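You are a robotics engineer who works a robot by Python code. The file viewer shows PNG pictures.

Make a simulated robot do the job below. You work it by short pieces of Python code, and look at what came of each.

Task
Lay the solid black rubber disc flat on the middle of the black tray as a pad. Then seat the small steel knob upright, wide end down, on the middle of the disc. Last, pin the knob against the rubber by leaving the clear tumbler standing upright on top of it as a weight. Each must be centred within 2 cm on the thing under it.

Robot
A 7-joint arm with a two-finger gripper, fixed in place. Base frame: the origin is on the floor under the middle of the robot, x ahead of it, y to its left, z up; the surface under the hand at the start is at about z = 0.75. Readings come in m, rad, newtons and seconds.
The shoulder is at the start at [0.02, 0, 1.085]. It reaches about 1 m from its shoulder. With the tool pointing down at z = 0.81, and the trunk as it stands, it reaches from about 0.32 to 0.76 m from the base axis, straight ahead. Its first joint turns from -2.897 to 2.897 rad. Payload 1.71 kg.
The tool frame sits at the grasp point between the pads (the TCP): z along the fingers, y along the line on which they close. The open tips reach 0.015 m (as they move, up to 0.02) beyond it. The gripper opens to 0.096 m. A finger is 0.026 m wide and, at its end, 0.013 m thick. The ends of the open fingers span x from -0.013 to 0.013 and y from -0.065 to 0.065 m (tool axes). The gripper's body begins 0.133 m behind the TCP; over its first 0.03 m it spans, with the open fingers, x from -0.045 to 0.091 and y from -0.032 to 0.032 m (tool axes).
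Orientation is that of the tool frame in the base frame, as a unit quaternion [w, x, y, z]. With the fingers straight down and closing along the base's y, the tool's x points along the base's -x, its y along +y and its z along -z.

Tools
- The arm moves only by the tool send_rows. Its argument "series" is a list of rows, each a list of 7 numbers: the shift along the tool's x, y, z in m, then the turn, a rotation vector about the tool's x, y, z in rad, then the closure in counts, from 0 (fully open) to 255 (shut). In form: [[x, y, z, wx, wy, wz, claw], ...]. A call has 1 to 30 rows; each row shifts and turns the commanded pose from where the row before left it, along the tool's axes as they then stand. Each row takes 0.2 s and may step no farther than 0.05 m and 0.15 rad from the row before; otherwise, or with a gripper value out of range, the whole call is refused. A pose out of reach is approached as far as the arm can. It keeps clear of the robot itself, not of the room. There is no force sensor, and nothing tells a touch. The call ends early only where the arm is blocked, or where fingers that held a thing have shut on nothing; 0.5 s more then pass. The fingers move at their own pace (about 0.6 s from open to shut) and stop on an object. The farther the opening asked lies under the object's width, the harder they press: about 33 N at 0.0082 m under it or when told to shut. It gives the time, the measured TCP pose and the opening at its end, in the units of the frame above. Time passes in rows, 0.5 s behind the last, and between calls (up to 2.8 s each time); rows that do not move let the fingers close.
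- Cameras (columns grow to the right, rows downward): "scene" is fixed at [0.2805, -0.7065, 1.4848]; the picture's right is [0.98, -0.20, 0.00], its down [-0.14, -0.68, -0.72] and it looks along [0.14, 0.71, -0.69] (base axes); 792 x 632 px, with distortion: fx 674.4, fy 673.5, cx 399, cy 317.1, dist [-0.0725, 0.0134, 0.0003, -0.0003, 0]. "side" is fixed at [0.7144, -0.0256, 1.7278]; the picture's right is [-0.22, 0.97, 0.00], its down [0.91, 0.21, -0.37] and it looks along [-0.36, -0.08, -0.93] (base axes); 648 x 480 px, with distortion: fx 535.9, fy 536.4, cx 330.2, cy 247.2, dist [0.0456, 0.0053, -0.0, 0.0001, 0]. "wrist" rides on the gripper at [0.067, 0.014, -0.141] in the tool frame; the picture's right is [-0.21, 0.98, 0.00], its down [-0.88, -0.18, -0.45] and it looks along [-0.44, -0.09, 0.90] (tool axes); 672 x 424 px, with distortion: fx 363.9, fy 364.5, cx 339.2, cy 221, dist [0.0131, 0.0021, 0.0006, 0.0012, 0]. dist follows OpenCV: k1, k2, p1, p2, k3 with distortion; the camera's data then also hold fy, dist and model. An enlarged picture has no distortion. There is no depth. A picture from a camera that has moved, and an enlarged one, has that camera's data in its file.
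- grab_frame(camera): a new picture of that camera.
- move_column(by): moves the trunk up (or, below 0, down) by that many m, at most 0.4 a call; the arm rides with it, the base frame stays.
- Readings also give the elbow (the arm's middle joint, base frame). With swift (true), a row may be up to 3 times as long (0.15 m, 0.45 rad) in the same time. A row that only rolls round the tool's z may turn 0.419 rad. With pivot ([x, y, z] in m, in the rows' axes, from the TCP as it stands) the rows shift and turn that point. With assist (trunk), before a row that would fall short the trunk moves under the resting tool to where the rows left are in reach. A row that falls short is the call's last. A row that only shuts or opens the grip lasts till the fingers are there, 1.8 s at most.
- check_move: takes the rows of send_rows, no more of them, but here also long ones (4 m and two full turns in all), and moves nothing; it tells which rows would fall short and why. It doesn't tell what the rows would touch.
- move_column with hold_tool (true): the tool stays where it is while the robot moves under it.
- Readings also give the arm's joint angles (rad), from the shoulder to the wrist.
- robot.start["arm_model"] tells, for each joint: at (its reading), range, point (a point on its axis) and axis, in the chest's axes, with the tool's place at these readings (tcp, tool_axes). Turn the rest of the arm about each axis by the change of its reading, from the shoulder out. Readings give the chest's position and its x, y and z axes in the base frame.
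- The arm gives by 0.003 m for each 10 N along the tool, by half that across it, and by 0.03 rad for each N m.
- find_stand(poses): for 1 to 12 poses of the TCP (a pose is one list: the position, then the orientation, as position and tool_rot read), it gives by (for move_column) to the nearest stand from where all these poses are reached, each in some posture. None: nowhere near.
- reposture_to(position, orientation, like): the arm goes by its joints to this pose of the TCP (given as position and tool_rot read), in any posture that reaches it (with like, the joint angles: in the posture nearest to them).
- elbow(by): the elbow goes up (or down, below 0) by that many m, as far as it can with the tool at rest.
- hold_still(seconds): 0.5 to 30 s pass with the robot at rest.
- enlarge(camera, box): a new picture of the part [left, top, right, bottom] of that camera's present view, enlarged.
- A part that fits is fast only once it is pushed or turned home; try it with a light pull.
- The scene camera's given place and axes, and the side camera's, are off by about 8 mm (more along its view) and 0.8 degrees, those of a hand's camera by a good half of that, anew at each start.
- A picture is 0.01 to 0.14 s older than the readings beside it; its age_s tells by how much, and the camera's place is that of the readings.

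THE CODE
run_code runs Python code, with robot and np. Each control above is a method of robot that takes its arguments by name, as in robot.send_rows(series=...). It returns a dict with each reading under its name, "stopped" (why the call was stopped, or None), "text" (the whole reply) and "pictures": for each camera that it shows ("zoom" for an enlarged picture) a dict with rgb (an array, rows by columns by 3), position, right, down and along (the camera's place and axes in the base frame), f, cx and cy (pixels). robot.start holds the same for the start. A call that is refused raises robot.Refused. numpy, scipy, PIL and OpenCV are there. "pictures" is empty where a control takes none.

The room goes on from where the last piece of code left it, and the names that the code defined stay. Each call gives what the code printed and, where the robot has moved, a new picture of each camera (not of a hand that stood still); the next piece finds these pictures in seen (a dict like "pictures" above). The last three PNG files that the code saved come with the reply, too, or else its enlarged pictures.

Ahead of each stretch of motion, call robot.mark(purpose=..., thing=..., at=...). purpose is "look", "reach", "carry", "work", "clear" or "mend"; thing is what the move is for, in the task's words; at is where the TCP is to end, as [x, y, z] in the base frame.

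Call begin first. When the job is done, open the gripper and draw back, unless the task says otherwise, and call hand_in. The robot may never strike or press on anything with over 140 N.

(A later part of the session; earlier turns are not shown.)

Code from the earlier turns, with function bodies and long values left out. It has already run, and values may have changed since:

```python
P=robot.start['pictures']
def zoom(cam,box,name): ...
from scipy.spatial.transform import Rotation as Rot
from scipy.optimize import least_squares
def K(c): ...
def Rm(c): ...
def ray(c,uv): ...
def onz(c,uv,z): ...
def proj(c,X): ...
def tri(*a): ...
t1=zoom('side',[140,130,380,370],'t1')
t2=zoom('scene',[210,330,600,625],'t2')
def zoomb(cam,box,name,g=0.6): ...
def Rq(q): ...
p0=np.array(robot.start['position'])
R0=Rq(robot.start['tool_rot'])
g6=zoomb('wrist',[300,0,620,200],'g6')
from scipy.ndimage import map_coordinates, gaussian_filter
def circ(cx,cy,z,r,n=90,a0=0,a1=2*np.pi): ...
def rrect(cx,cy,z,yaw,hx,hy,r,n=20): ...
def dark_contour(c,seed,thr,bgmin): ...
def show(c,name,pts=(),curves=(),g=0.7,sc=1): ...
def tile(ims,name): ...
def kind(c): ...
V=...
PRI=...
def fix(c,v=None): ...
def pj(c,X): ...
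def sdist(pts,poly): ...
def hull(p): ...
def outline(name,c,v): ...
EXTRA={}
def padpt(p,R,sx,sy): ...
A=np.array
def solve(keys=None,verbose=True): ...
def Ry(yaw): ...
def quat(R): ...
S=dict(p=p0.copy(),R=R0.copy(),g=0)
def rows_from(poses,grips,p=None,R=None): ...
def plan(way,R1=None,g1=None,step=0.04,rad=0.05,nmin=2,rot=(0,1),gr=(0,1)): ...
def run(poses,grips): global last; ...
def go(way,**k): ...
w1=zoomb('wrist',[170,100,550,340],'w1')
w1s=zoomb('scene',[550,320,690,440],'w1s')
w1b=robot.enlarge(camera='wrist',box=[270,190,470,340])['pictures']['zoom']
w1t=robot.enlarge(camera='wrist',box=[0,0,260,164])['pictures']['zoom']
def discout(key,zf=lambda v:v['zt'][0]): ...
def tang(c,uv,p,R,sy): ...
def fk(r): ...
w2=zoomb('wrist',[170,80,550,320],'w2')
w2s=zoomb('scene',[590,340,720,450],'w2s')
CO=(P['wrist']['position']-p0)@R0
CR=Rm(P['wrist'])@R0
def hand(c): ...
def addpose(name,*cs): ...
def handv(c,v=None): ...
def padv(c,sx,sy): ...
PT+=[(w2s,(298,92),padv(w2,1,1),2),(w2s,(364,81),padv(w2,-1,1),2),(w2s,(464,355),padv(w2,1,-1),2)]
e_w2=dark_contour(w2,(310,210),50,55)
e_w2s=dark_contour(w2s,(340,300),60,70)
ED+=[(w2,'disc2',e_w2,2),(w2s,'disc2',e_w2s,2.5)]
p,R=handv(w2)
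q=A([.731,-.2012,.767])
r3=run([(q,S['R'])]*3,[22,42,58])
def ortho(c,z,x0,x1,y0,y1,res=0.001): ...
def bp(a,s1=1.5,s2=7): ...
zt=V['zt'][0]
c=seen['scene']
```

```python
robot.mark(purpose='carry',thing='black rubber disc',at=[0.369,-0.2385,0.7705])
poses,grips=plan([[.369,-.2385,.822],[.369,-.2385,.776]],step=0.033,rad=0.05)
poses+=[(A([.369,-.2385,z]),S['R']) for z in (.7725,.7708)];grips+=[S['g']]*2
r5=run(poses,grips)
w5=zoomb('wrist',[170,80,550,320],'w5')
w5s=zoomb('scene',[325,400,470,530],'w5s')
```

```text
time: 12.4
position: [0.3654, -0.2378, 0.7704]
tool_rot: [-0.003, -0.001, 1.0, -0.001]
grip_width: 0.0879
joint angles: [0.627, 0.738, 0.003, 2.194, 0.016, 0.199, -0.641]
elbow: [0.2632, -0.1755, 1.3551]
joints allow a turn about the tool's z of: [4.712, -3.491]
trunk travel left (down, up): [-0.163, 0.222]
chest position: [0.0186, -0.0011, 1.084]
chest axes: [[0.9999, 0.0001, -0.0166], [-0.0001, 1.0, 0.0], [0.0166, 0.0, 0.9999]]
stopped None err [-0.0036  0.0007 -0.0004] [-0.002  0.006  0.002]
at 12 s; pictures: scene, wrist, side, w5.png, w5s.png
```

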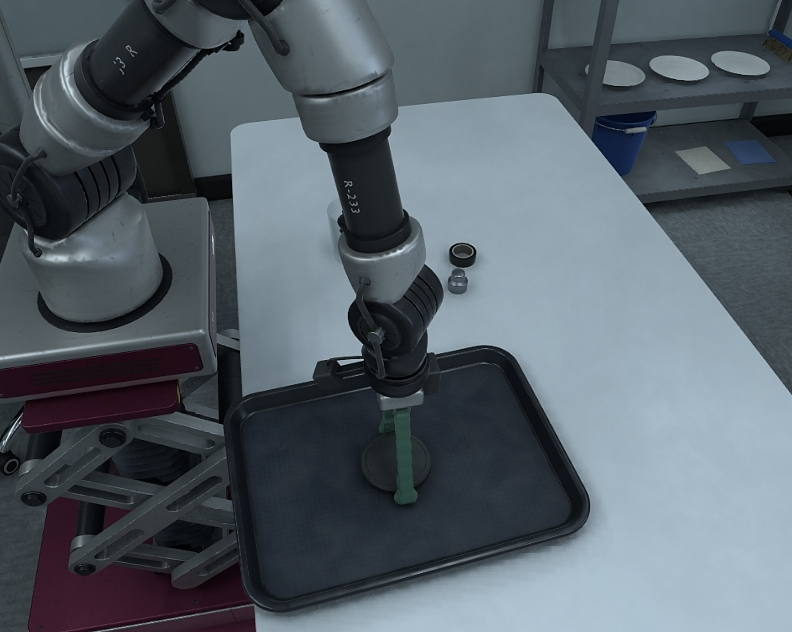

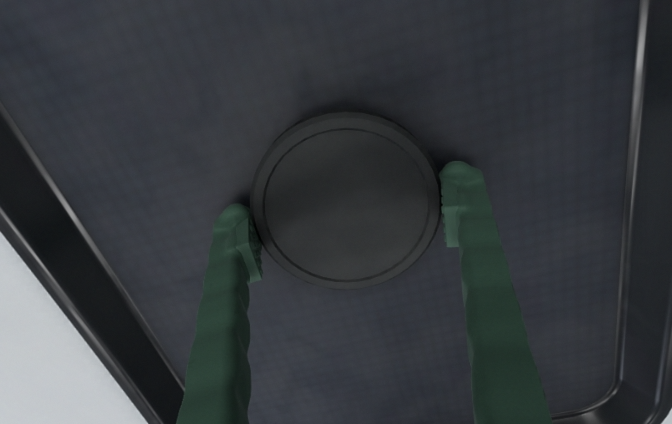

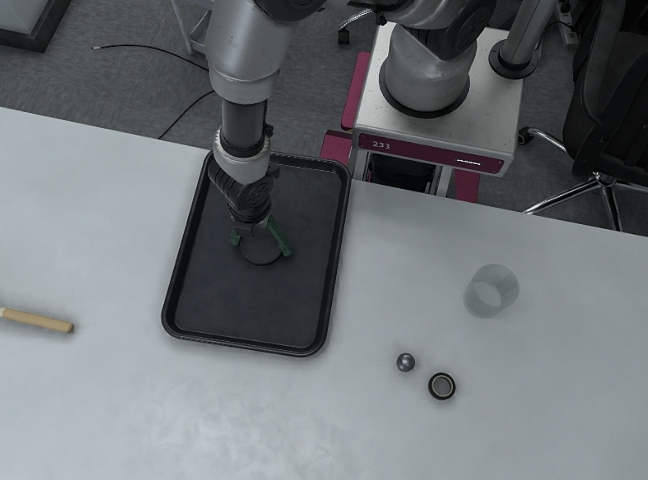

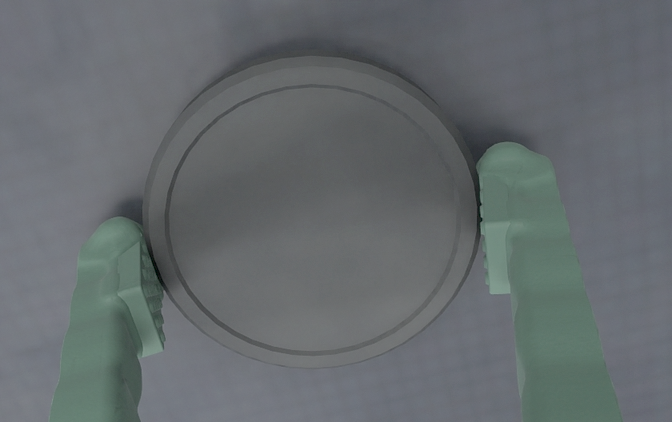

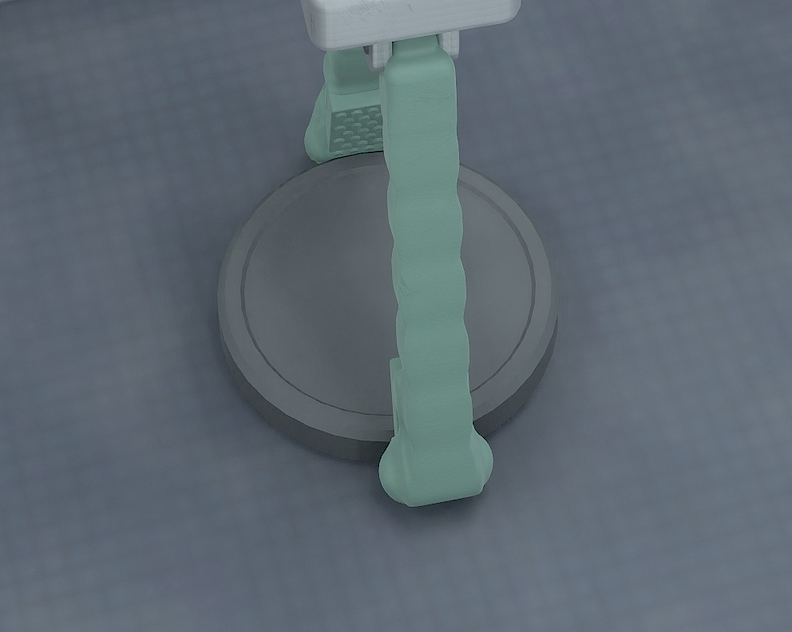

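```python
p,R=hand(w5);print(p,R)
wf=seen['wrist']
for box in ((.42,.53,-.27,-.19),(.31,.42,-.165,-.115)):
    dz=np.arange(-.004,.011,.0005)
    sc=[(bp(ortho(wf,zt+d,*box))*bp(ortho(t2,zt+d,*box))).mean() for d in dz]
    print(dz[np.argmax(sc)],np.round(max(sc),3))
db=p+R@A([.0017,0,.0157]);print('disc base',db,'floor',zt+.003)
V['disc3']=db[:2].copy();EXTRA['disc3']=discout('disc3',lambda v:v['zt'][0]+.003)
w5d=robot.enlarge(camera='side',box=[215,210,305,280])['pictures']['zoom']
tile([show(c,None,curves=[outline('disc3',fix(c),V)],g=.55) for c in (w5s,w5d)],'a')
```

```text
[ 0.3654 -0.2374  0.7728] [[-1.     -0.0013 -0.0055]
 [-0.0013  1.     -0.0013]
 [ 0.0055 -0.0013 -1.    ]]
0.002 0.893
0.0005000000000000004 0.712
disc base [ 0.3637 -0.2374  0.7571] floor 0.7551675629373191
at 12 s; pictures: a.png
```

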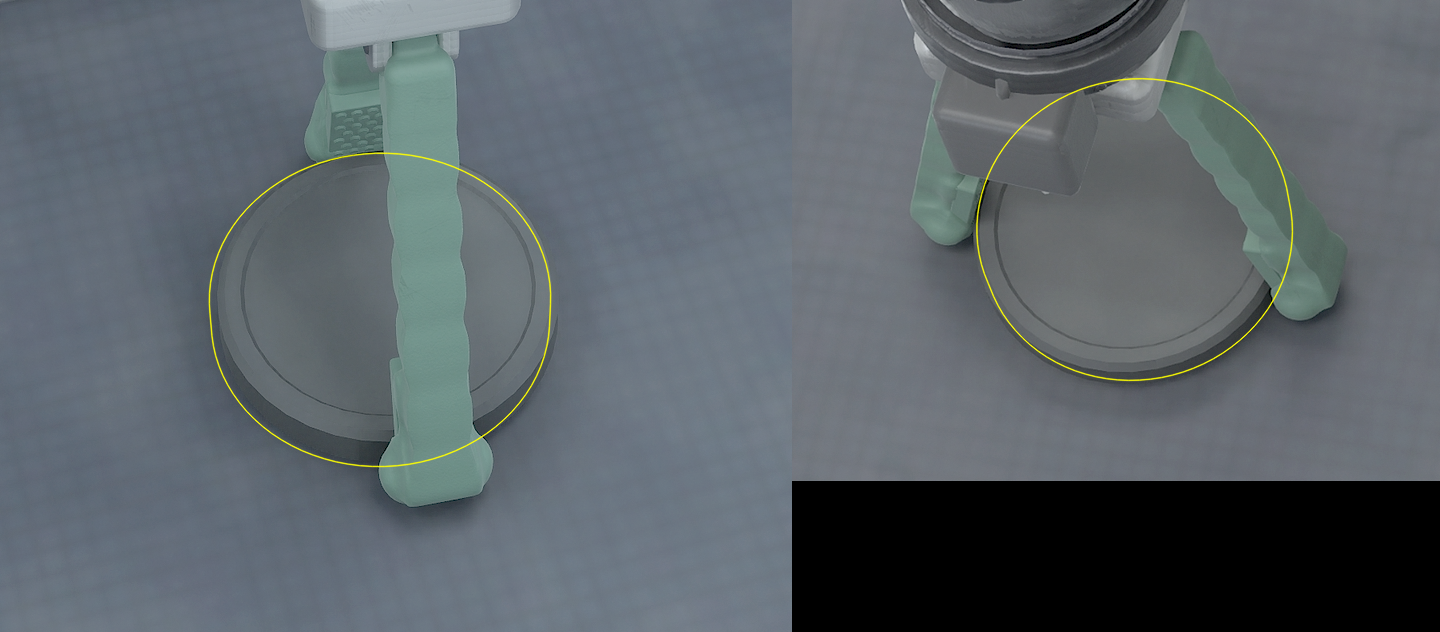

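```python
q=A([.369,-.2385,.7693])
robot.mark(purpose='clear',thing='black rubber disc',at=[0.369,-0.2385,0.80])
r6=run([(q,S['R'])]*5+[(q+[0,0,.008],S['R']),(q+[0,0,.028],S['R'])],[58,58,25,0,0,0,0])
w6=robot.enlarge(camera='wrist',box=[170,60,550,300])['pictures']['zoom']
robot.mark(purpose='reach',thing='small steel knob',at=[0.531,0.071,0.776])
r7=go([[.369,-.2385,.845],[.531,.071,.86],[.531,.071,.822]],R1=Ry(0.45),g1=100,step=0.04,rad=0.06,rot=(.1,.85),gr=(.2,.8))
w7=zoomb('wrist',[220,60,500,260],'w7')
w7s=zoomb('scene',[405,205,515,305],'w7s')
```

```text
time: 14.5
position: [0.3692, -0.2389, 0.7972]
tool_rot: [0.0, 0.0, 1.0, 0.0]
grip_width: 0.096
joint angles: [0.628, 0.672, 0.005, 2.203, 0.017, 0.253, -0.641]
elbow: [0.2454, -0.1644, 1.375]
joints allow a turn about the tool's z of: [4.712, -3.491]
trunk travel left (down, up): [-0.163, 0.222]
chest position: [0.0189, -0.0013, 1.084]
chest axes: [[0.9999, 0.0001, -0.0169], [-0.0001, 1.0, 0.0002], [0.0169, -0.0002, 0.9999]]
stopped None err [ 0.0002 -0.0004 -0.0001] [0. 0. 0.]
time: 17.8
position: [0.5289, 0.0706, 0.8201]
tool_rot: [-0.003, -0.224, 0.975, -0.001]
grip_width: 0.0594
joint angles: [-0.134, 0.73, 0.012, 1.892, -0.024, 0.508, -0.286]
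elbow: [0.316, 0.04, 1.3599]
joints allow a turn about the tool's z of: [4.189, -3.665]
trunk travel left (down, up): [-0.163, 0.222]
chest position: [0.0188, -0.0012, 1.0845]
chest axes: [[0.9999, 0.0001, -0.0168], [-0.0001, 1.0, 0.0001], [0.0168, -0.0001, 0.9999]]
stopped None err [-0.0021 -0.0004 -0.0019] [-0.0033  0.0054  0.0016]
at 18 s; pictures: scene, wrist, side, w7.png, w7s.png
```

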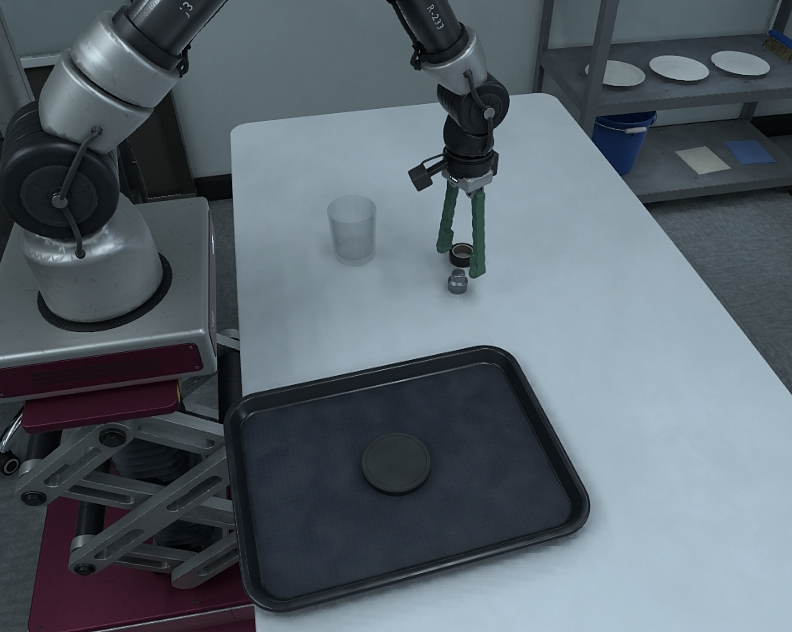

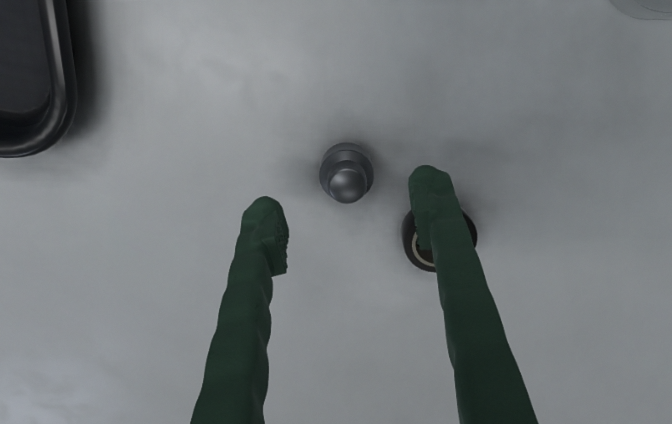

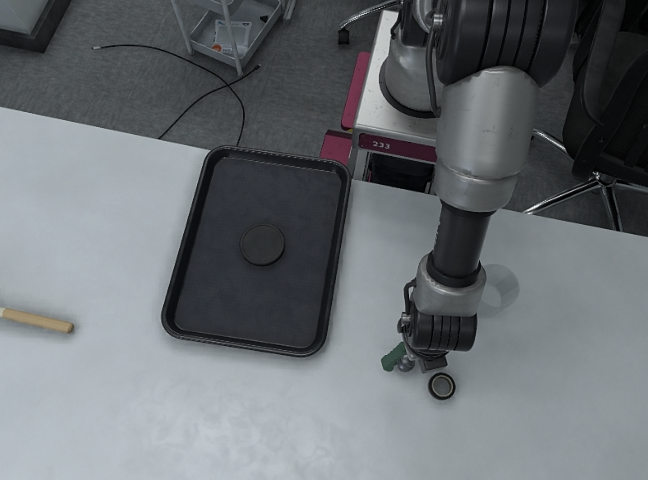

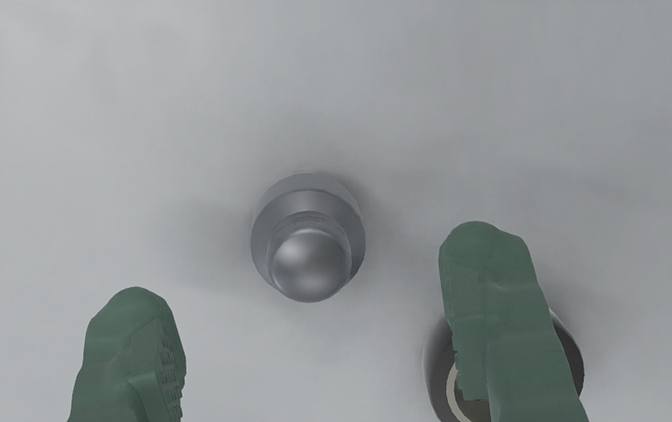

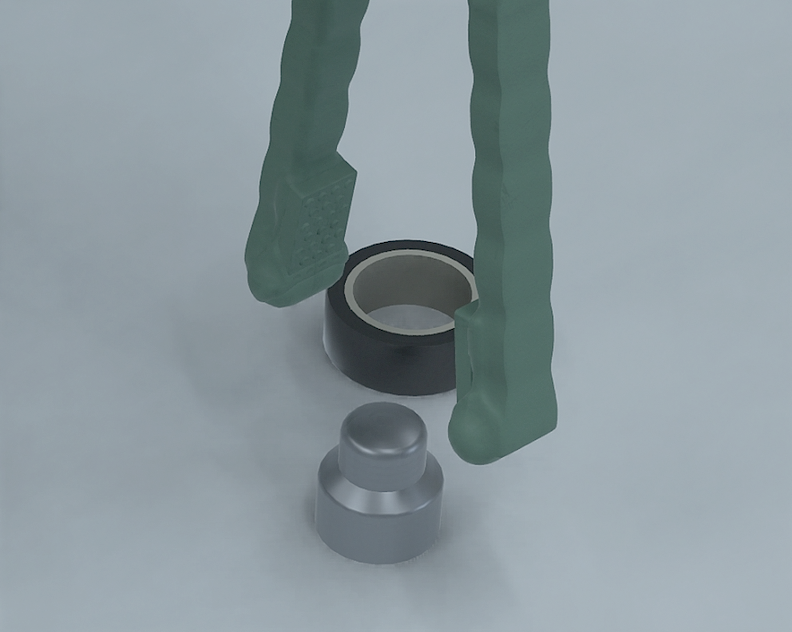

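```python
def Z(cam,box): return robot.enlarge(camera=cam,box=box)['pictures']['zoom']
w7k=Z('wrist',[285,132,410,212]);d7s=Z('scene',[345,420,450,505]);d7d=Z('side',[215,210,310,280])
addpose('q7',w7,w7k)
tile([show(w7k,None,curves=[outline(n,fix(w7k),V) for n in('knobbase','knobtop')]),show(w7k,None)],'a')
show(d7s,'b',g=.55);show(d7d,'c',g=.55)
```

```text
at 18 s; pictures: a.png, b.png, c.png
```

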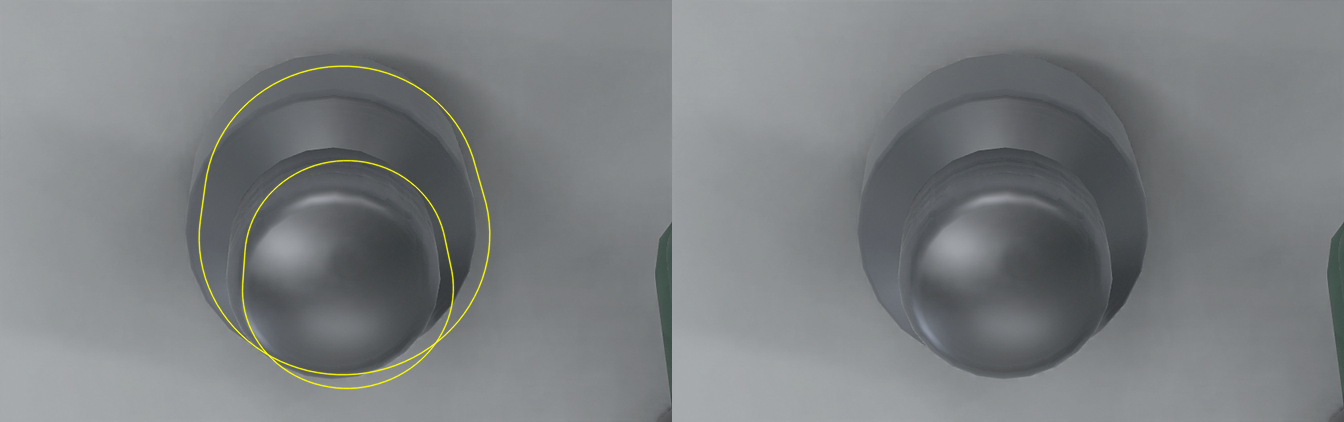

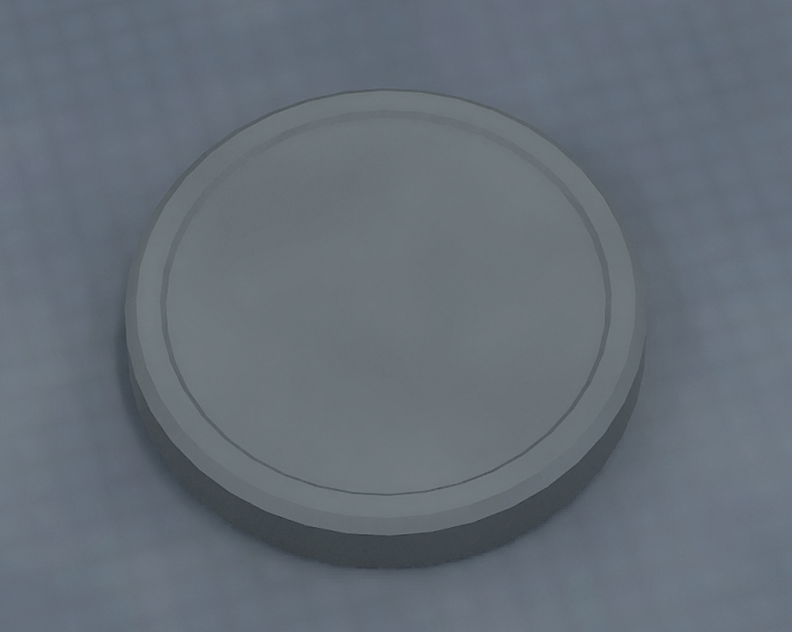

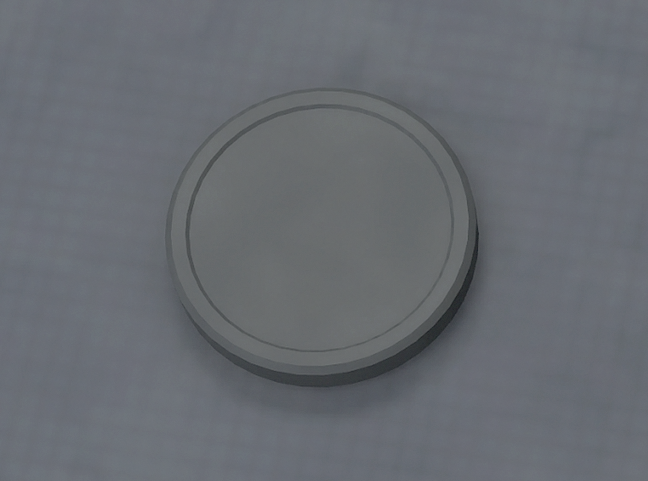

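```python
ED+=[(w7k,'knobbase',A([(330,53),(187,232),(476,225),(215,312),(455,300)]),2),(w7k,'knobtop',A([(332,148),(227,277),(440,277),(333,378)]),2)]
V['ring']=A([.366,-.238,.767,.0375])
EXTRA['ring']=lambda c,v:pj(c,circ(*v['ring']))
ED+=[(d7s,'ring',A([(164,305),(608,300),(385,115),(385,494)]),1.5),(d7d,'ring',A([(187.5,230),(453,226),(326,106),(315,351)]),1.5)]
solve()
p,R=handv(w7);print(hand(w7)[0],p,'knob rel hand',V['knob'][:2]-p[:2],'table below TCP',p[2]-V['zt'])
```

```text
code8:86: RuntimeWarning: invalid value encountered in sqrt
  V.update(un(o.x));sd=un(np.sqrt(np.diag(np.linalg.pinv(o.jac.T@o.jac))))
sc [-0.0026  0.0005  0.0115 -0.0128 -0.0004  0.0086] +- [0.0007 0.0027 0.0026 0.0009 0.0012 0.0013]
sd [-0.0041  0.0049  0.0015 -0.0002  0.0055  0.0017] +- [0.0016 0.002  0.0036 0.0016 0.0018 0.0014]
wr [-0.0034 -0.0012 -0.0082  0.0024  0.0004 -0.0027] +- [0.0002 0.0016 0.0033 0.0013 0.0011 0.0014]
zt [0.7525] +- [0.0037]
pad [ 0.0087  0.0412 -0.0235] +- [0.0001 0.0001 0.0036]
tray [ 0.3672 -0.2388  0.0188  0.0672  0.2017  0.1495  0.0441  0.0024] +- [0.0005 0.0005 0.0004 0.0017 0.001  0.001  0.0011 0.0009]
disc [ 0.666  -0.2042  0.0438  0.0107] +- [0.0005 0.0005 0.0001 0.0002]
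tape [0.5558 0.1382 0.0227 0.0162 0.018 ] +- [0.0008 0.001  0.0002 0.0004 0.0001]
spoon [ 0.5999 -0.528   0.7619] +- [0.0011 0.0014 0.0047]
glass [0.3813 0.1913 0.0347 0.0397 0.0902] +- [0.0008 0.0011 0.0003 0.0002 0.0005]
knob [0.5287 0.0703 0.016  0.0144 0.0109 0.0195 0.0315] +- [0.0007 0.0008 0.0001 0.001  0.0001 0.0005 0.0005]
disc2 [ 0.7293 -0.2015] +- [0.0006 0.0005]
q1 [-0.0004 -0.0009  0.0001 -0.0029  0.0002  0.0006] +- [0.0006 0.0006 0.0006 0.0023 0.0017 0.0015]
q2 [ 0.0007 -0.0002  0.0004 -0.0005 -0.0013  0.0007] +- [0.0007 0.0006 0.0006 0.0025 0.0025 0.0028]
disc3 [ 0.3608 -0.2243] +- [nan  0.]
q7 [ 0.0004  0.0006  0.      0.001  -0.0012  0.0003] +- [0.0007 0.0008 0.0009 0.0027 0.0027 0.003 ]
ring [ 0.3662 -0.2382  0.767   0.0373] +- [0.0005 0.0005 0.0037 0.0001]
[0.78, 0.29, 1.89, 0.79, 0.69, 0.48, 0.14, 0.25, 0.17, 0.51, 0.14, 0.14, 0.31, 0.22, 0.45, 0.07, 0.31, 0.38, 0.07, 0.19, 0.11, 0.1, 0.08, 0.09, 0.71, 0.41, 0.25, 0.48, 0.66, 0.34, 0.77, 0.92, 0.34, 0.19, 0.36, 0.41, 0.14, 0.12, 0.26, 0.17, 0.2, 0.3, 7.45, 0.52, 0.19, 0.17, 0.3, 0.94, 0.6, 0.88, 0.17, 0.16, 0.57, 0.39, 0.38]
[0.5298 0.0691 0.8214] [0.5303 0.0699 0.8215] knob rel hand [-0.0016  0.0005] table below TCP [0.069]
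at 18 s; pictures: none, as the robot has not moved
```

```python
del V['disc3']
robot.mark(purpose='reach',thing='small steel knob',at=[0.5297,0.0713,0.7765])
r8=go([[.5297,.0713,.7765]],g1=120,step=0.018)
w8=Z('wrist',[250,120,450,260])
p,R=hand(w8);uv=pj(fix(w8),np.r_[V['knob'][:2],V['zt']+.015]).astype(int)
g=w8['rgb'].mean(2);a,b=np.median(g[uv[1]-70:uv[1]+70,uv[0]-70:uv[0]+70]),np.median(g[:40]);print(uv,a,b)
if a<0.8*b:
    r9=run([(S['p'],S['R'])]*3,[150,175,198])
    w9=zoomb('wrist',[250,120,450,260],'w9')
    w9s=zoomb('scene',[405,225,515,325],'w9s')
```

```text
time: 19.1
position: [0.5277, 0.0713, 0.775]
tool_rot: [0.001, -0.224, 0.975, -0.001]
grip_width: 0.0513
joint angles: [-0.14, 0.817, 0.009, 1.895, -0.028, 0.41, -0.281]
elbow: [0.3378, 0.0442, 1.3337]
joints allow a turn about the tool's z of: [4.189, -3.665]
trunk travel left (down, up): [-0.163, 0.222]
chest position: [0.0187, -0.0011, 1.0845]
chest axes: [[0.9999, 0.0001, -0.0167], [-0.0001, 1.0, 0.0], [0.0167, 0.0, 0.9999]]
stopped None err [-0.002   0.     -0.0015] [-0.0015 -0.0024  0.0016]
[322 275] 50.0 106.0
time: 20.4
position: [0.5277, 0.0712, 0.7752]
tool_rot: [-0.001, -0.223, 0.975, -0.002]
grip_width: 0.0315
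joint angles: [-0.138, 0.819, 0.009, 1.892, -0.028, 0.417, -0.281]
elbow: [0.3369, 0.0433, 1.3311]
joints allow a turn about the tool's z of: [4.189, -3.665]
trunk travel left (down, up): [-0.163, 0.222]
chest position: [0.0187, -0.0011, 1.0844]
chest axes: [[0.9999, 0.0001, -0.0167], [-0.0001, 1.0, -0.0001], [0.0167, 0.0001, 0.9999]]
stopped None err [-0.002  -0.0001 -0.0013] [-0.0043  0.0011 -0.0003]
at 20 s; pictures: scene, wrist, side, w9.png, w9s.png
```

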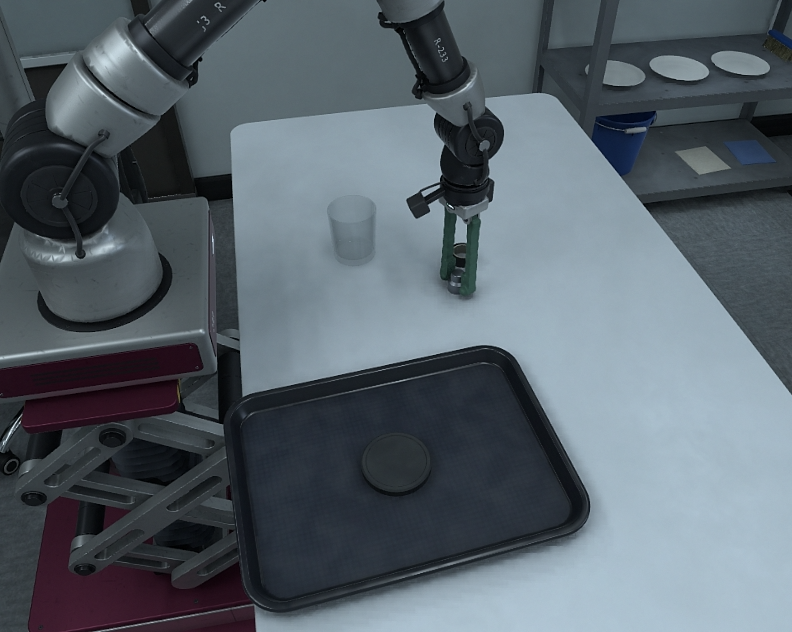

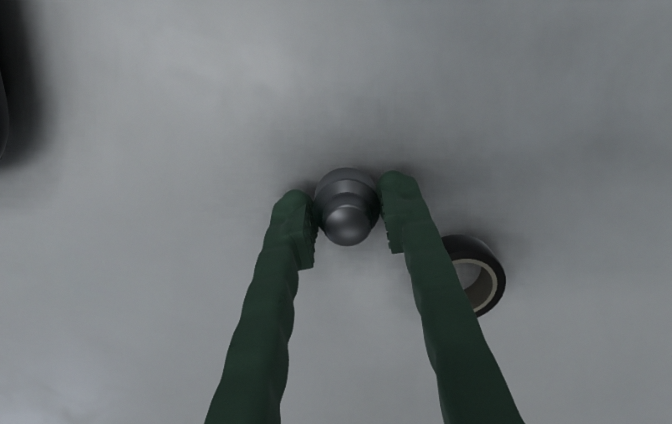

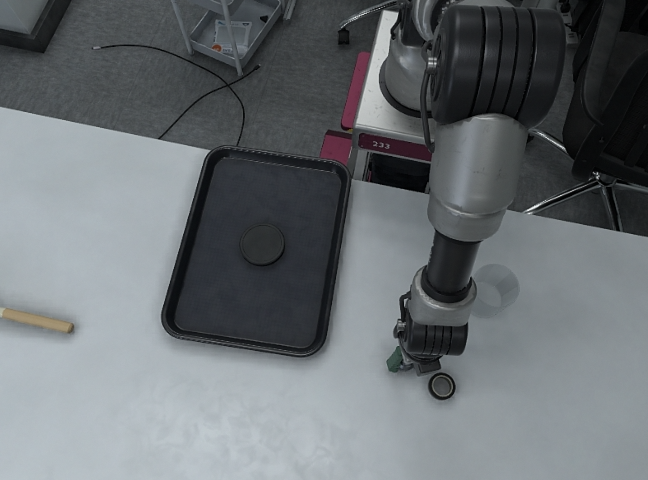

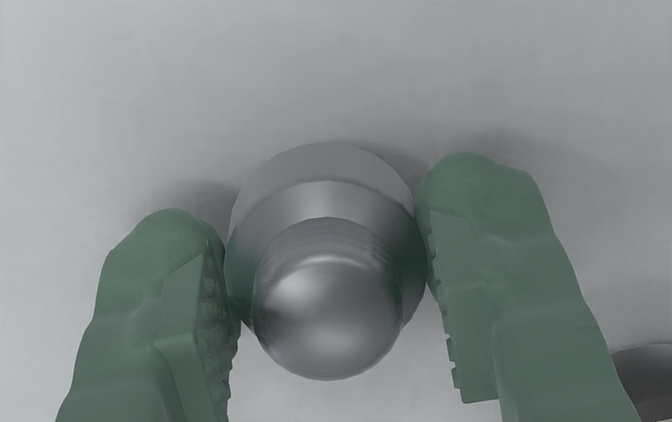

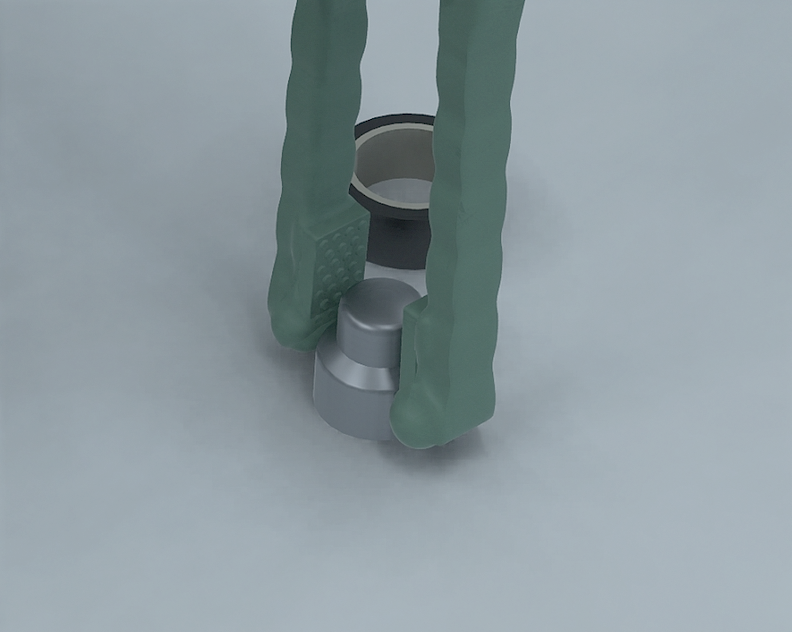

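```python
print(hand(w9))
robot.mark(purpose='carry',thing='small steel knob',at=[0.3675,-0.2387,0.7895])
poses,grips=plan([[.5297,.0713,.845],[.3675,-.2387,.85],[.3675,-.2387,.798]],step=0.036,rad=0.045)
poses+=[(A([.3675,-.2387,z]),S['R']) for z in (.794,.792)];grips+=[S['g']]*2
r10=run(poses,grips)
w10=zoomb('wrist',[250,120,450,260],'w10')
w10b=Z('wrist',[170,60,550,300])
w10s=zoomb('scene',[345,410,450,500],'w10s')
w10d=zoomb('side',[215,205,310,275],'w10d')
print(hand(w10))
```

```text
(array([0.527 , 0.0694, 0.7762]), array([[-0.9003, -0.4352, -0.0008],
       [-0.4352,  0.9003, -0.0044],
       [ 0.0027, -0.0036, -1.    ]]))
time: 24.2
position: [0.3655, -0.2382, 0.7907]
tool_rot: [-0.001, -0.224, 0.975, -0.002]
grip_width: 0.0315
joint angles: [0.679, 0.688, 0.066, 2.204, -0.152, 0.241, -0.932]
elbow: [0.2443, -0.1775, 1.3703]
joints allow a turn about the tool's z of: [5.236, -3.142]
trunk travel left (down, up): [-0.163, 0.222]
chest position: [0.0186, -0.0012, 1.0844]
chest axes: [[0.9999, 0.0, -0.0166], [0.0, 1.0, 0.0001], [0.0166, -0.0001, 0.9999]]
stopped None err [-0.002   0.0005 -0.0013] [-0.0043  0.0011  0.0016]
(array([ 0.3656, -0.2393,  0.7923]), array([[-0.8996, -0.4366, -0.0029],
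       [-0.4366,  0.8996, -0.0027],
       [ 0.0038, -0.0012, -1.    ]]))
at 24 s; pictures: scene, wrist, side, w10.png, w10s.png, w10d.png
```

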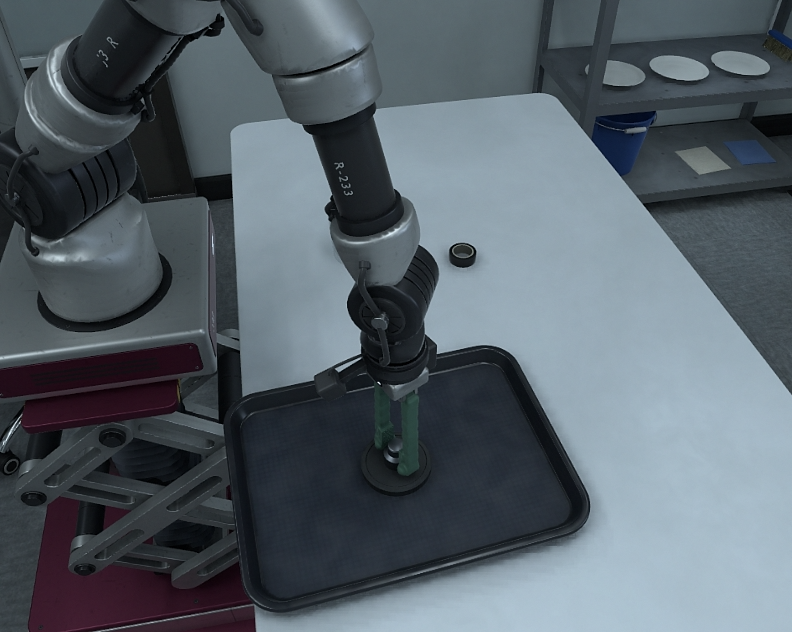

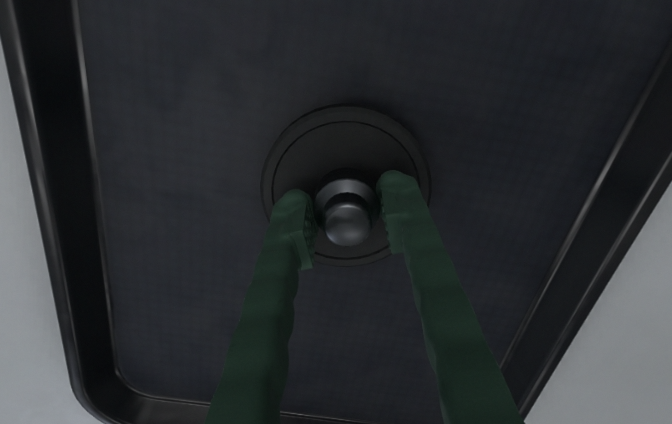

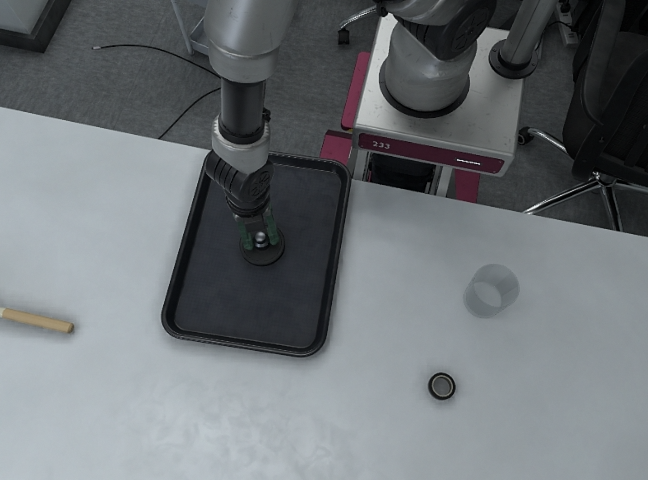

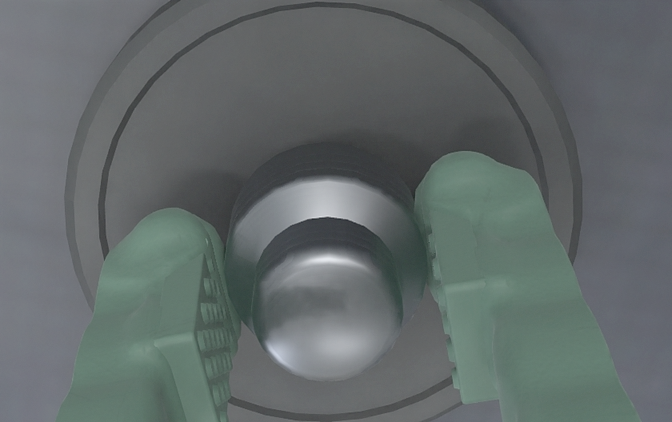

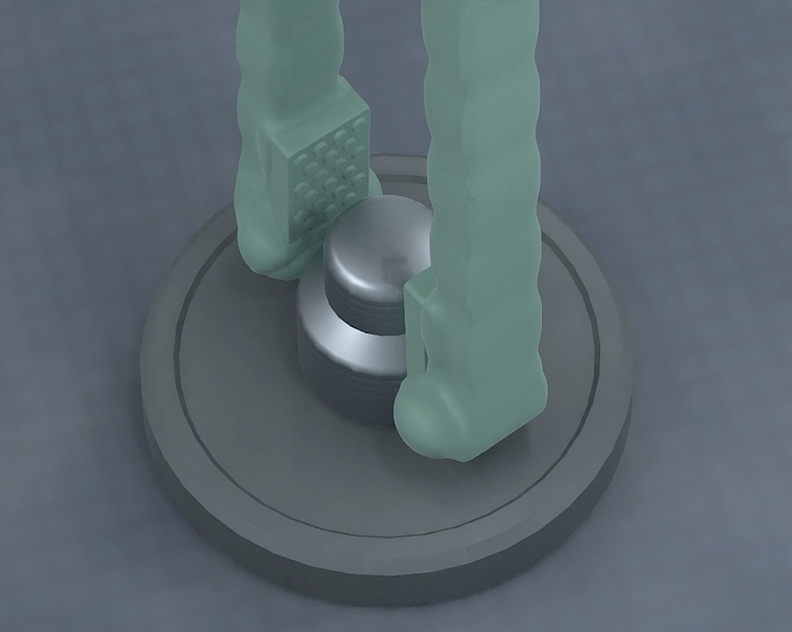

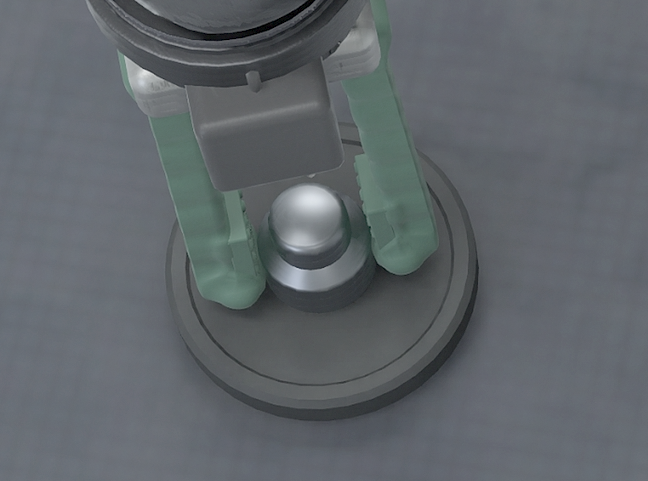

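```python
def knobs(key):
    def b(c,v):
        d=v['knob'];x,y,zt=v[key];return hull(pj(c,np.vstack([circ(x,y,zt,d[2]),circ(x,y,zt+d[3],d[2])])))
    def t(c,v):
        d=v['knob'];x,y,zt=v[key];return hull(pj(c,np.vstack([circ(x,y,zt+d[5],d[4]),circ(x,y,zt+d[6]-0.002,d[4]),circ(x,y,zt+d[6]-0.0006,d[4]-0.0006),circ(x,y,zt+d[6],d[4]-0.002)])))
    EXTRA[key+'b']=b;EXTRA[key+'t']=t
def fit(key,obs):
    cs=[fix(o[0]) for o in obs]
    def res(x):
        v=dict(V);v[key]=x;return np.concatenate([sdist(A(o[2],float),outline(o[1],c,v)) for c,o in zip(cs,obs)])
    o=least_squares(res,V[key],x_scale=.001,loss='soft_l1');V[key]=o.x;print(key,o.x,'rms',np.sqrt(np.mean(o.fun**2)).round(2));return o.x
V['k2']=A([.366,-.238,.768]);knobs('k2')
fit('k2',[(w10s,'k2t',[(388,195),(323,250),(385,335)]),(w10s,'k2b',[(296,305),(385,426)]),(w10d,'k2t',[(309,183),(269,220),(351,227),(311,269)]),(w10d,'k2b',[(318,312)])])
print('ring',V['ring'])
# hand camera alone: knob base against the disc's ring
V['k3']=V['k2'].copy();knobs('k3')
fit('k3',[(w10,'k3t',[(328,218),(252,310),(403,310),(327,380)]),(w10,'k3b',[(325,142),(226,270),(427,265)])])
V['ring2']=V['ring'][:3].copy();EXTRA['ring2']=lambda c,v:pj(c,circ(*v['ring2'],v['ring'][3]))
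fit('ring2',[(w10,'ring2',[(325,4),(102,200),(546,200),(325,418),(160,68),(480,56)])])
for k in('k3','ring2'): del V[k]
```

```text
k2 [ 0.3665 -0.238   0.7686] rms 0.96
ring [ 0.3662 -0.2382  0.767   0.0373]
k3 [ 0.3659 -0.2391  0.7667] rms 1.12
ring2 [ 0.3644 -0.2397  0.7676] rms 1.73
at 24 s; pictures: none, as the robot has not moved
```

```python
q=A([.3675,-.2387,.7893]);R_=S['R']
robot.mark(purpose='clear',thing='small steel knob',at=[0.3675,-0.2387,0.84])
r11=run([(q,R_)]*5+[(q+[0,0,d],R_) for d in(.008,.028,.05)],[198,198,170,145,125,120,110,95])
w11=Z('wrist',[250,90,450,230]);w11b=Z('wrist',[285,132,410,212])
robot.mark(purpose='reach',thing='clear tumbler',at=[0.3825,0.1925,0.838])
r12=go([[.3675,-.2387,.90],[.3825,.1925,.92],[.3825,.1925,.882]],g1=0,step=0.04,rad=0.06,gr=(.05,.5))
w12=zoomb('wrist',[220,80,500,290],'w12')
w12s=zoomb('scene',[295,160,415,280],'w12s')
k12s=zoomb('scene',[345,410,450,500],'k12s');k12d=Z('side',[215,205,310,275])
```

```text
time: 26.6
position: [0.3652, -0.2364, 0.8388]
tool_rot: [-0.003, -0.223, 0.975, 0.0]
grip_width: 0.0599
joint angles: [0.705, 0.571, 0.099, 2.21, -0.134, 0.358, -0.948]
elbow: [0.2143, -0.1607, 1.4041]
joints allow a turn about the tool's z of: [5.236, -2.967]
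trunk travel left (down, up): [-0.163, 0.222]
chest position: [0.0187, -0.0011, 1.0844]
chest axes: [[0.9999, 0.0, -0.0166], [0.0, 1.0, 0.0], [0.0166, 0.0, 0.9999]]
stopped None err [-0.0023  0.0023 -0.0005] [-0.0013  0.0058 -0.0003]
time: 30.1
position: [0.3822, 0.1919, 0.883]
tool_rot: [-0.001, -0.225, 0.974, 0.001]
grip_width: 0.0957
joint angles: [-0.396, 0.449, 0.134, 2.234, -0.147, 0.452, 0.201]
elbow: [0.2136, 0.0854, 1.4272]
joints allow a turn about the tool's z of: [4.014, -4.189]
trunk travel left (down, up): [-0.163, 0.222]
chest position: [0.0186, -0.0009, 1.0844]
chest axes: [[0.9999, 0.0, -0.0167], [0.0, 1.0, -0.0002], [0.0167, 0.0002, 0.9999]]
stopped None err [-0.0003 -0.0006  0.001 ] [0.0015 0.0024 0.004 ]
at 30 s; pictures: scene, wrist, side, w12.png, w12s.png, k12s.png
```

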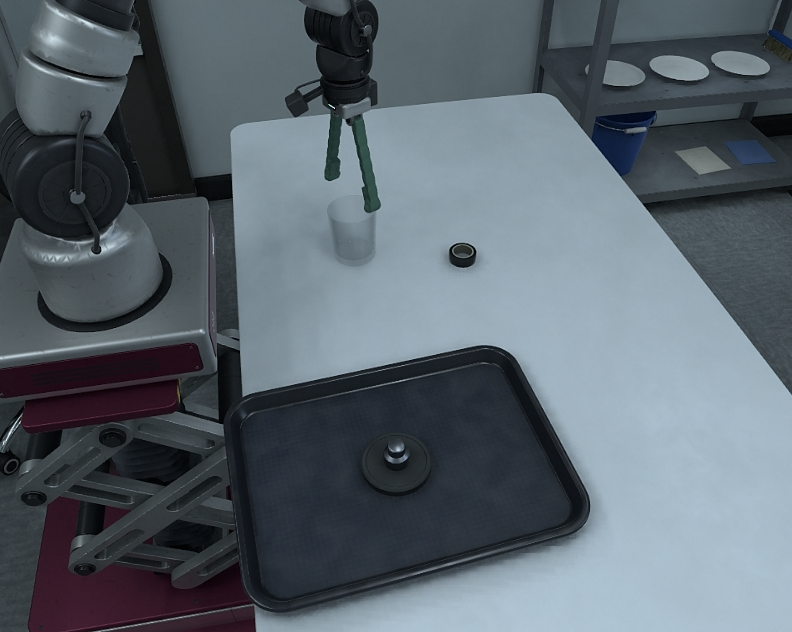

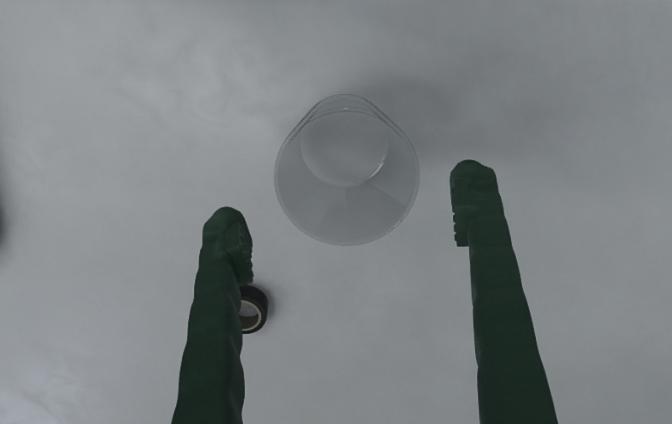

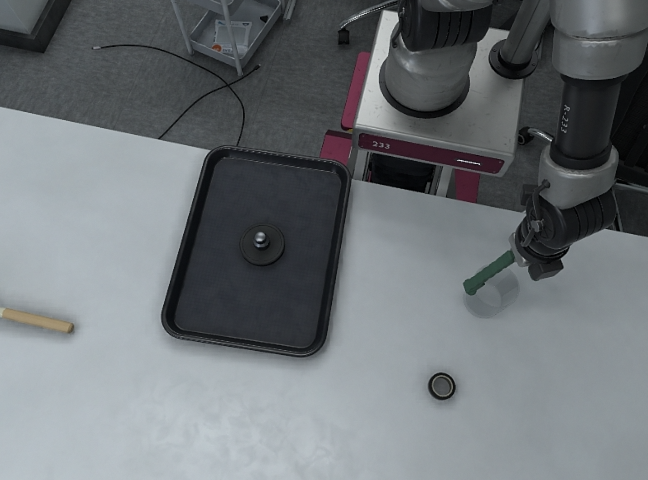

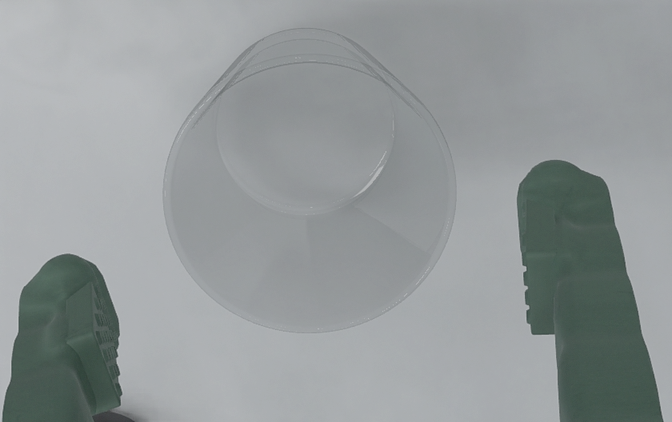

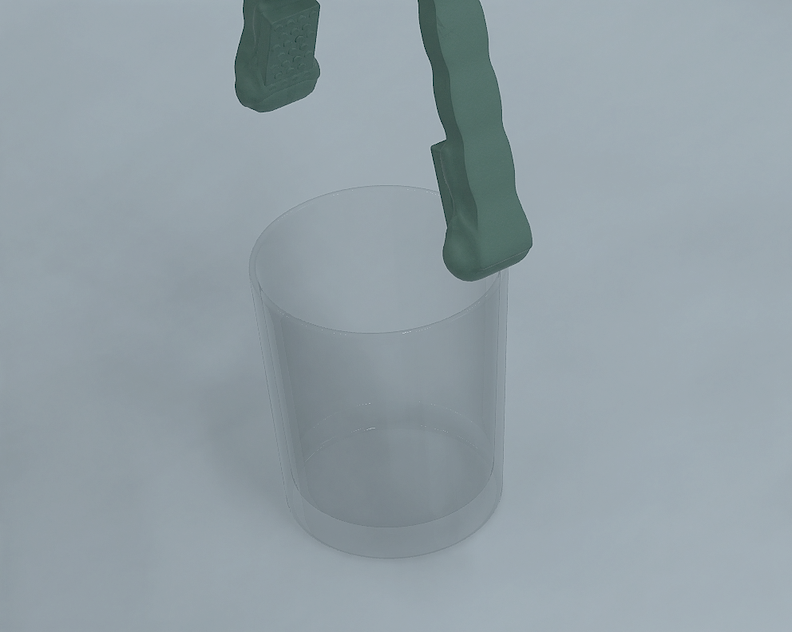

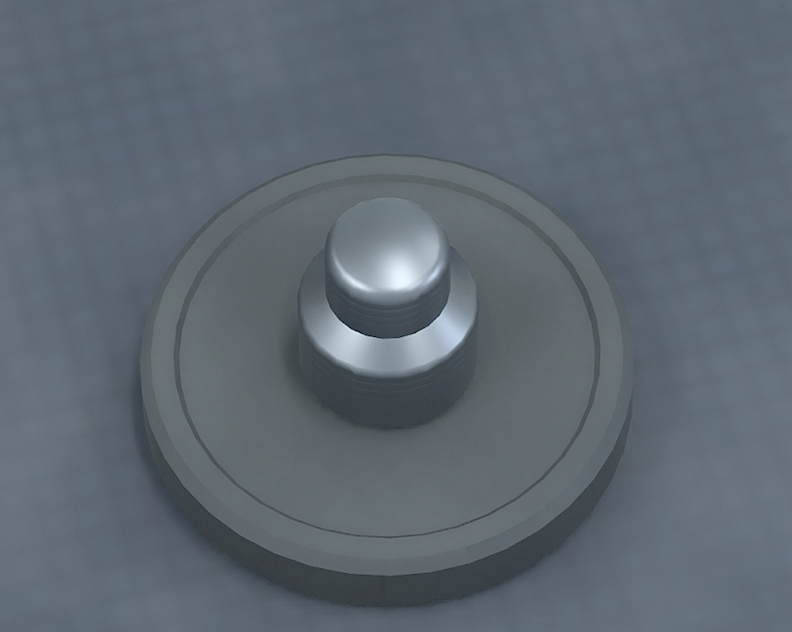

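```python
addpose('q12',w12)
ED+=[(w12,'glass',A([(163,195),(457,190),(308,333),(305,27.5),(200,286),(420,284),(180,131),(438,124)]),1.5)]
PT+=[(w12s,(431,147),padv(w12,1,-1),2)]
solve([k for k in V if k!='k2'])
p,R=handv(w12);print(hand(w12)[0],p,'glass rel hand',V['glass'][:2]-p[:2],'rim below TCP',p[2]-V['zt']-V['glass'][4])
tile([show(c,None,curves=[outline('glass',fix(c),V)]) for c in (w12,w12s)],'a')
show(k12d,'b',g=.6);show(w11b,'c',g=.6)
```

```text
sc [-0.0022  0.0006  0.0111 -0.0131 -0.0012  0.0079] +- [0.0007 0.0026 0.0026 0.0009 0.0011 0.0012]
sd [-0.0037  0.0047  0.0014 -0.0003  0.0051  0.0008] +- [0.0016 0.0019 0.0035 0.0016 0.0017 0.0013]
wr [-0.0034 -0.0013 -0.008   0.0027  0.0006 -0.0036] +- [0.0002 0.0016 0.0033 0.0013 0.0011 0.0013]
zt [0.7519] +- [0.0037]
pad [ 0.0087  0.0412 -0.0234] +- [0.0001 0.0001 0.0036]
tray [ 0.3669 -0.2389  0.0188  0.0682  0.2019  0.1496  0.0441  0.0024] +- [0.0005 0.0004 0.0004 0.0016 0.001  0.001  0.001  0.0009]
disc [ 0.6659 -0.2039  0.0439  0.0107] +- [0.0005 0.0004 0.0001 0.0002]
tape [0.5553 0.1386 0.0228 0.0161 0.018 ] +- [0.0007 0.0008 0.0002 0.0004 0.0001]
spoon [ 0.6001 -0.5281  0.7613] +- [0.0011 0.0014 0.0046]
glass [0.3805 0.1917 0.0348 0.0397 0.0902] +- [0.0007 0.0008 0.0002 0.0002 0.0005]
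knob [0.5282 0.0707 0.016  0.0143 0.0109 0.0194 0.0315] +- [0.0006 0.0007 0.0001 0.001  0.0001 0.0005 0.0005]
disc2 [ 0.7293 -0.2012] +- [0.0006 0.0005]
q1 [-0.0005 -0.0007 -0.0002 -0.0025  0.0002  0.0008] +- [0.0005 0.0006 0.0005 0.0023 0.0017 0.0015]
q2 [ 0.0006  0.      0.0001 -0.0001 -0.0012  0.001 ] +- [0.0006 0.0006 0.0006 0.0025 0.0025 0.0028]
q7 [ 0.      0.0009 -0.0001  0.0014 -0.0004  0.0005] +- [0.0007 0.0007 0.0009 0.0028 0.0026 0.003 ]
ring [ 0.3659 -0.2383  0.7664  0.0373] +- [0.0004 0.0004 0.0037 0.0001]
q12 [ 0.0014 -0.      0.001  -0.0008 -0.0024  0.0002] +- [0.0008 0.0008 0.0007 0.0027 0.0027 0.0029]
[0.92, 0.26, 2.06, 0.72, 0.72, 0.44, 0.14, 0.18, 0.22, 0.61, 0.14, 0.14, 0.34, 0.25, 0.47, 0.16, 0.32, 0.41, 0.7, 0.07, 0.19, 0.11, 0.1, 0.07, 0.09, 0.72, 0.42, 0.26, 0.48, 0.73, 0.36, 0.72, 0.94, 0.36, 0.22, 0.41, 0.42, 0.14, 0.12, 0.26, 0.17, 0.2, 0.3, 7.45, 0.54, 0.23, 0.17, 0.29, 0.23, 0.93, 0.56, 0.9, 0.13, 0.14, 0.52, 0.33, 0.42, 0.79]
[0.3809 0.1915 0.8831] [0.3826 0.1914 0.8842] glass rel hand [-0.0021  0.0003] rim below TCP [0.0421]
at 30 s; pictures: a.png, b.png, c.png
```

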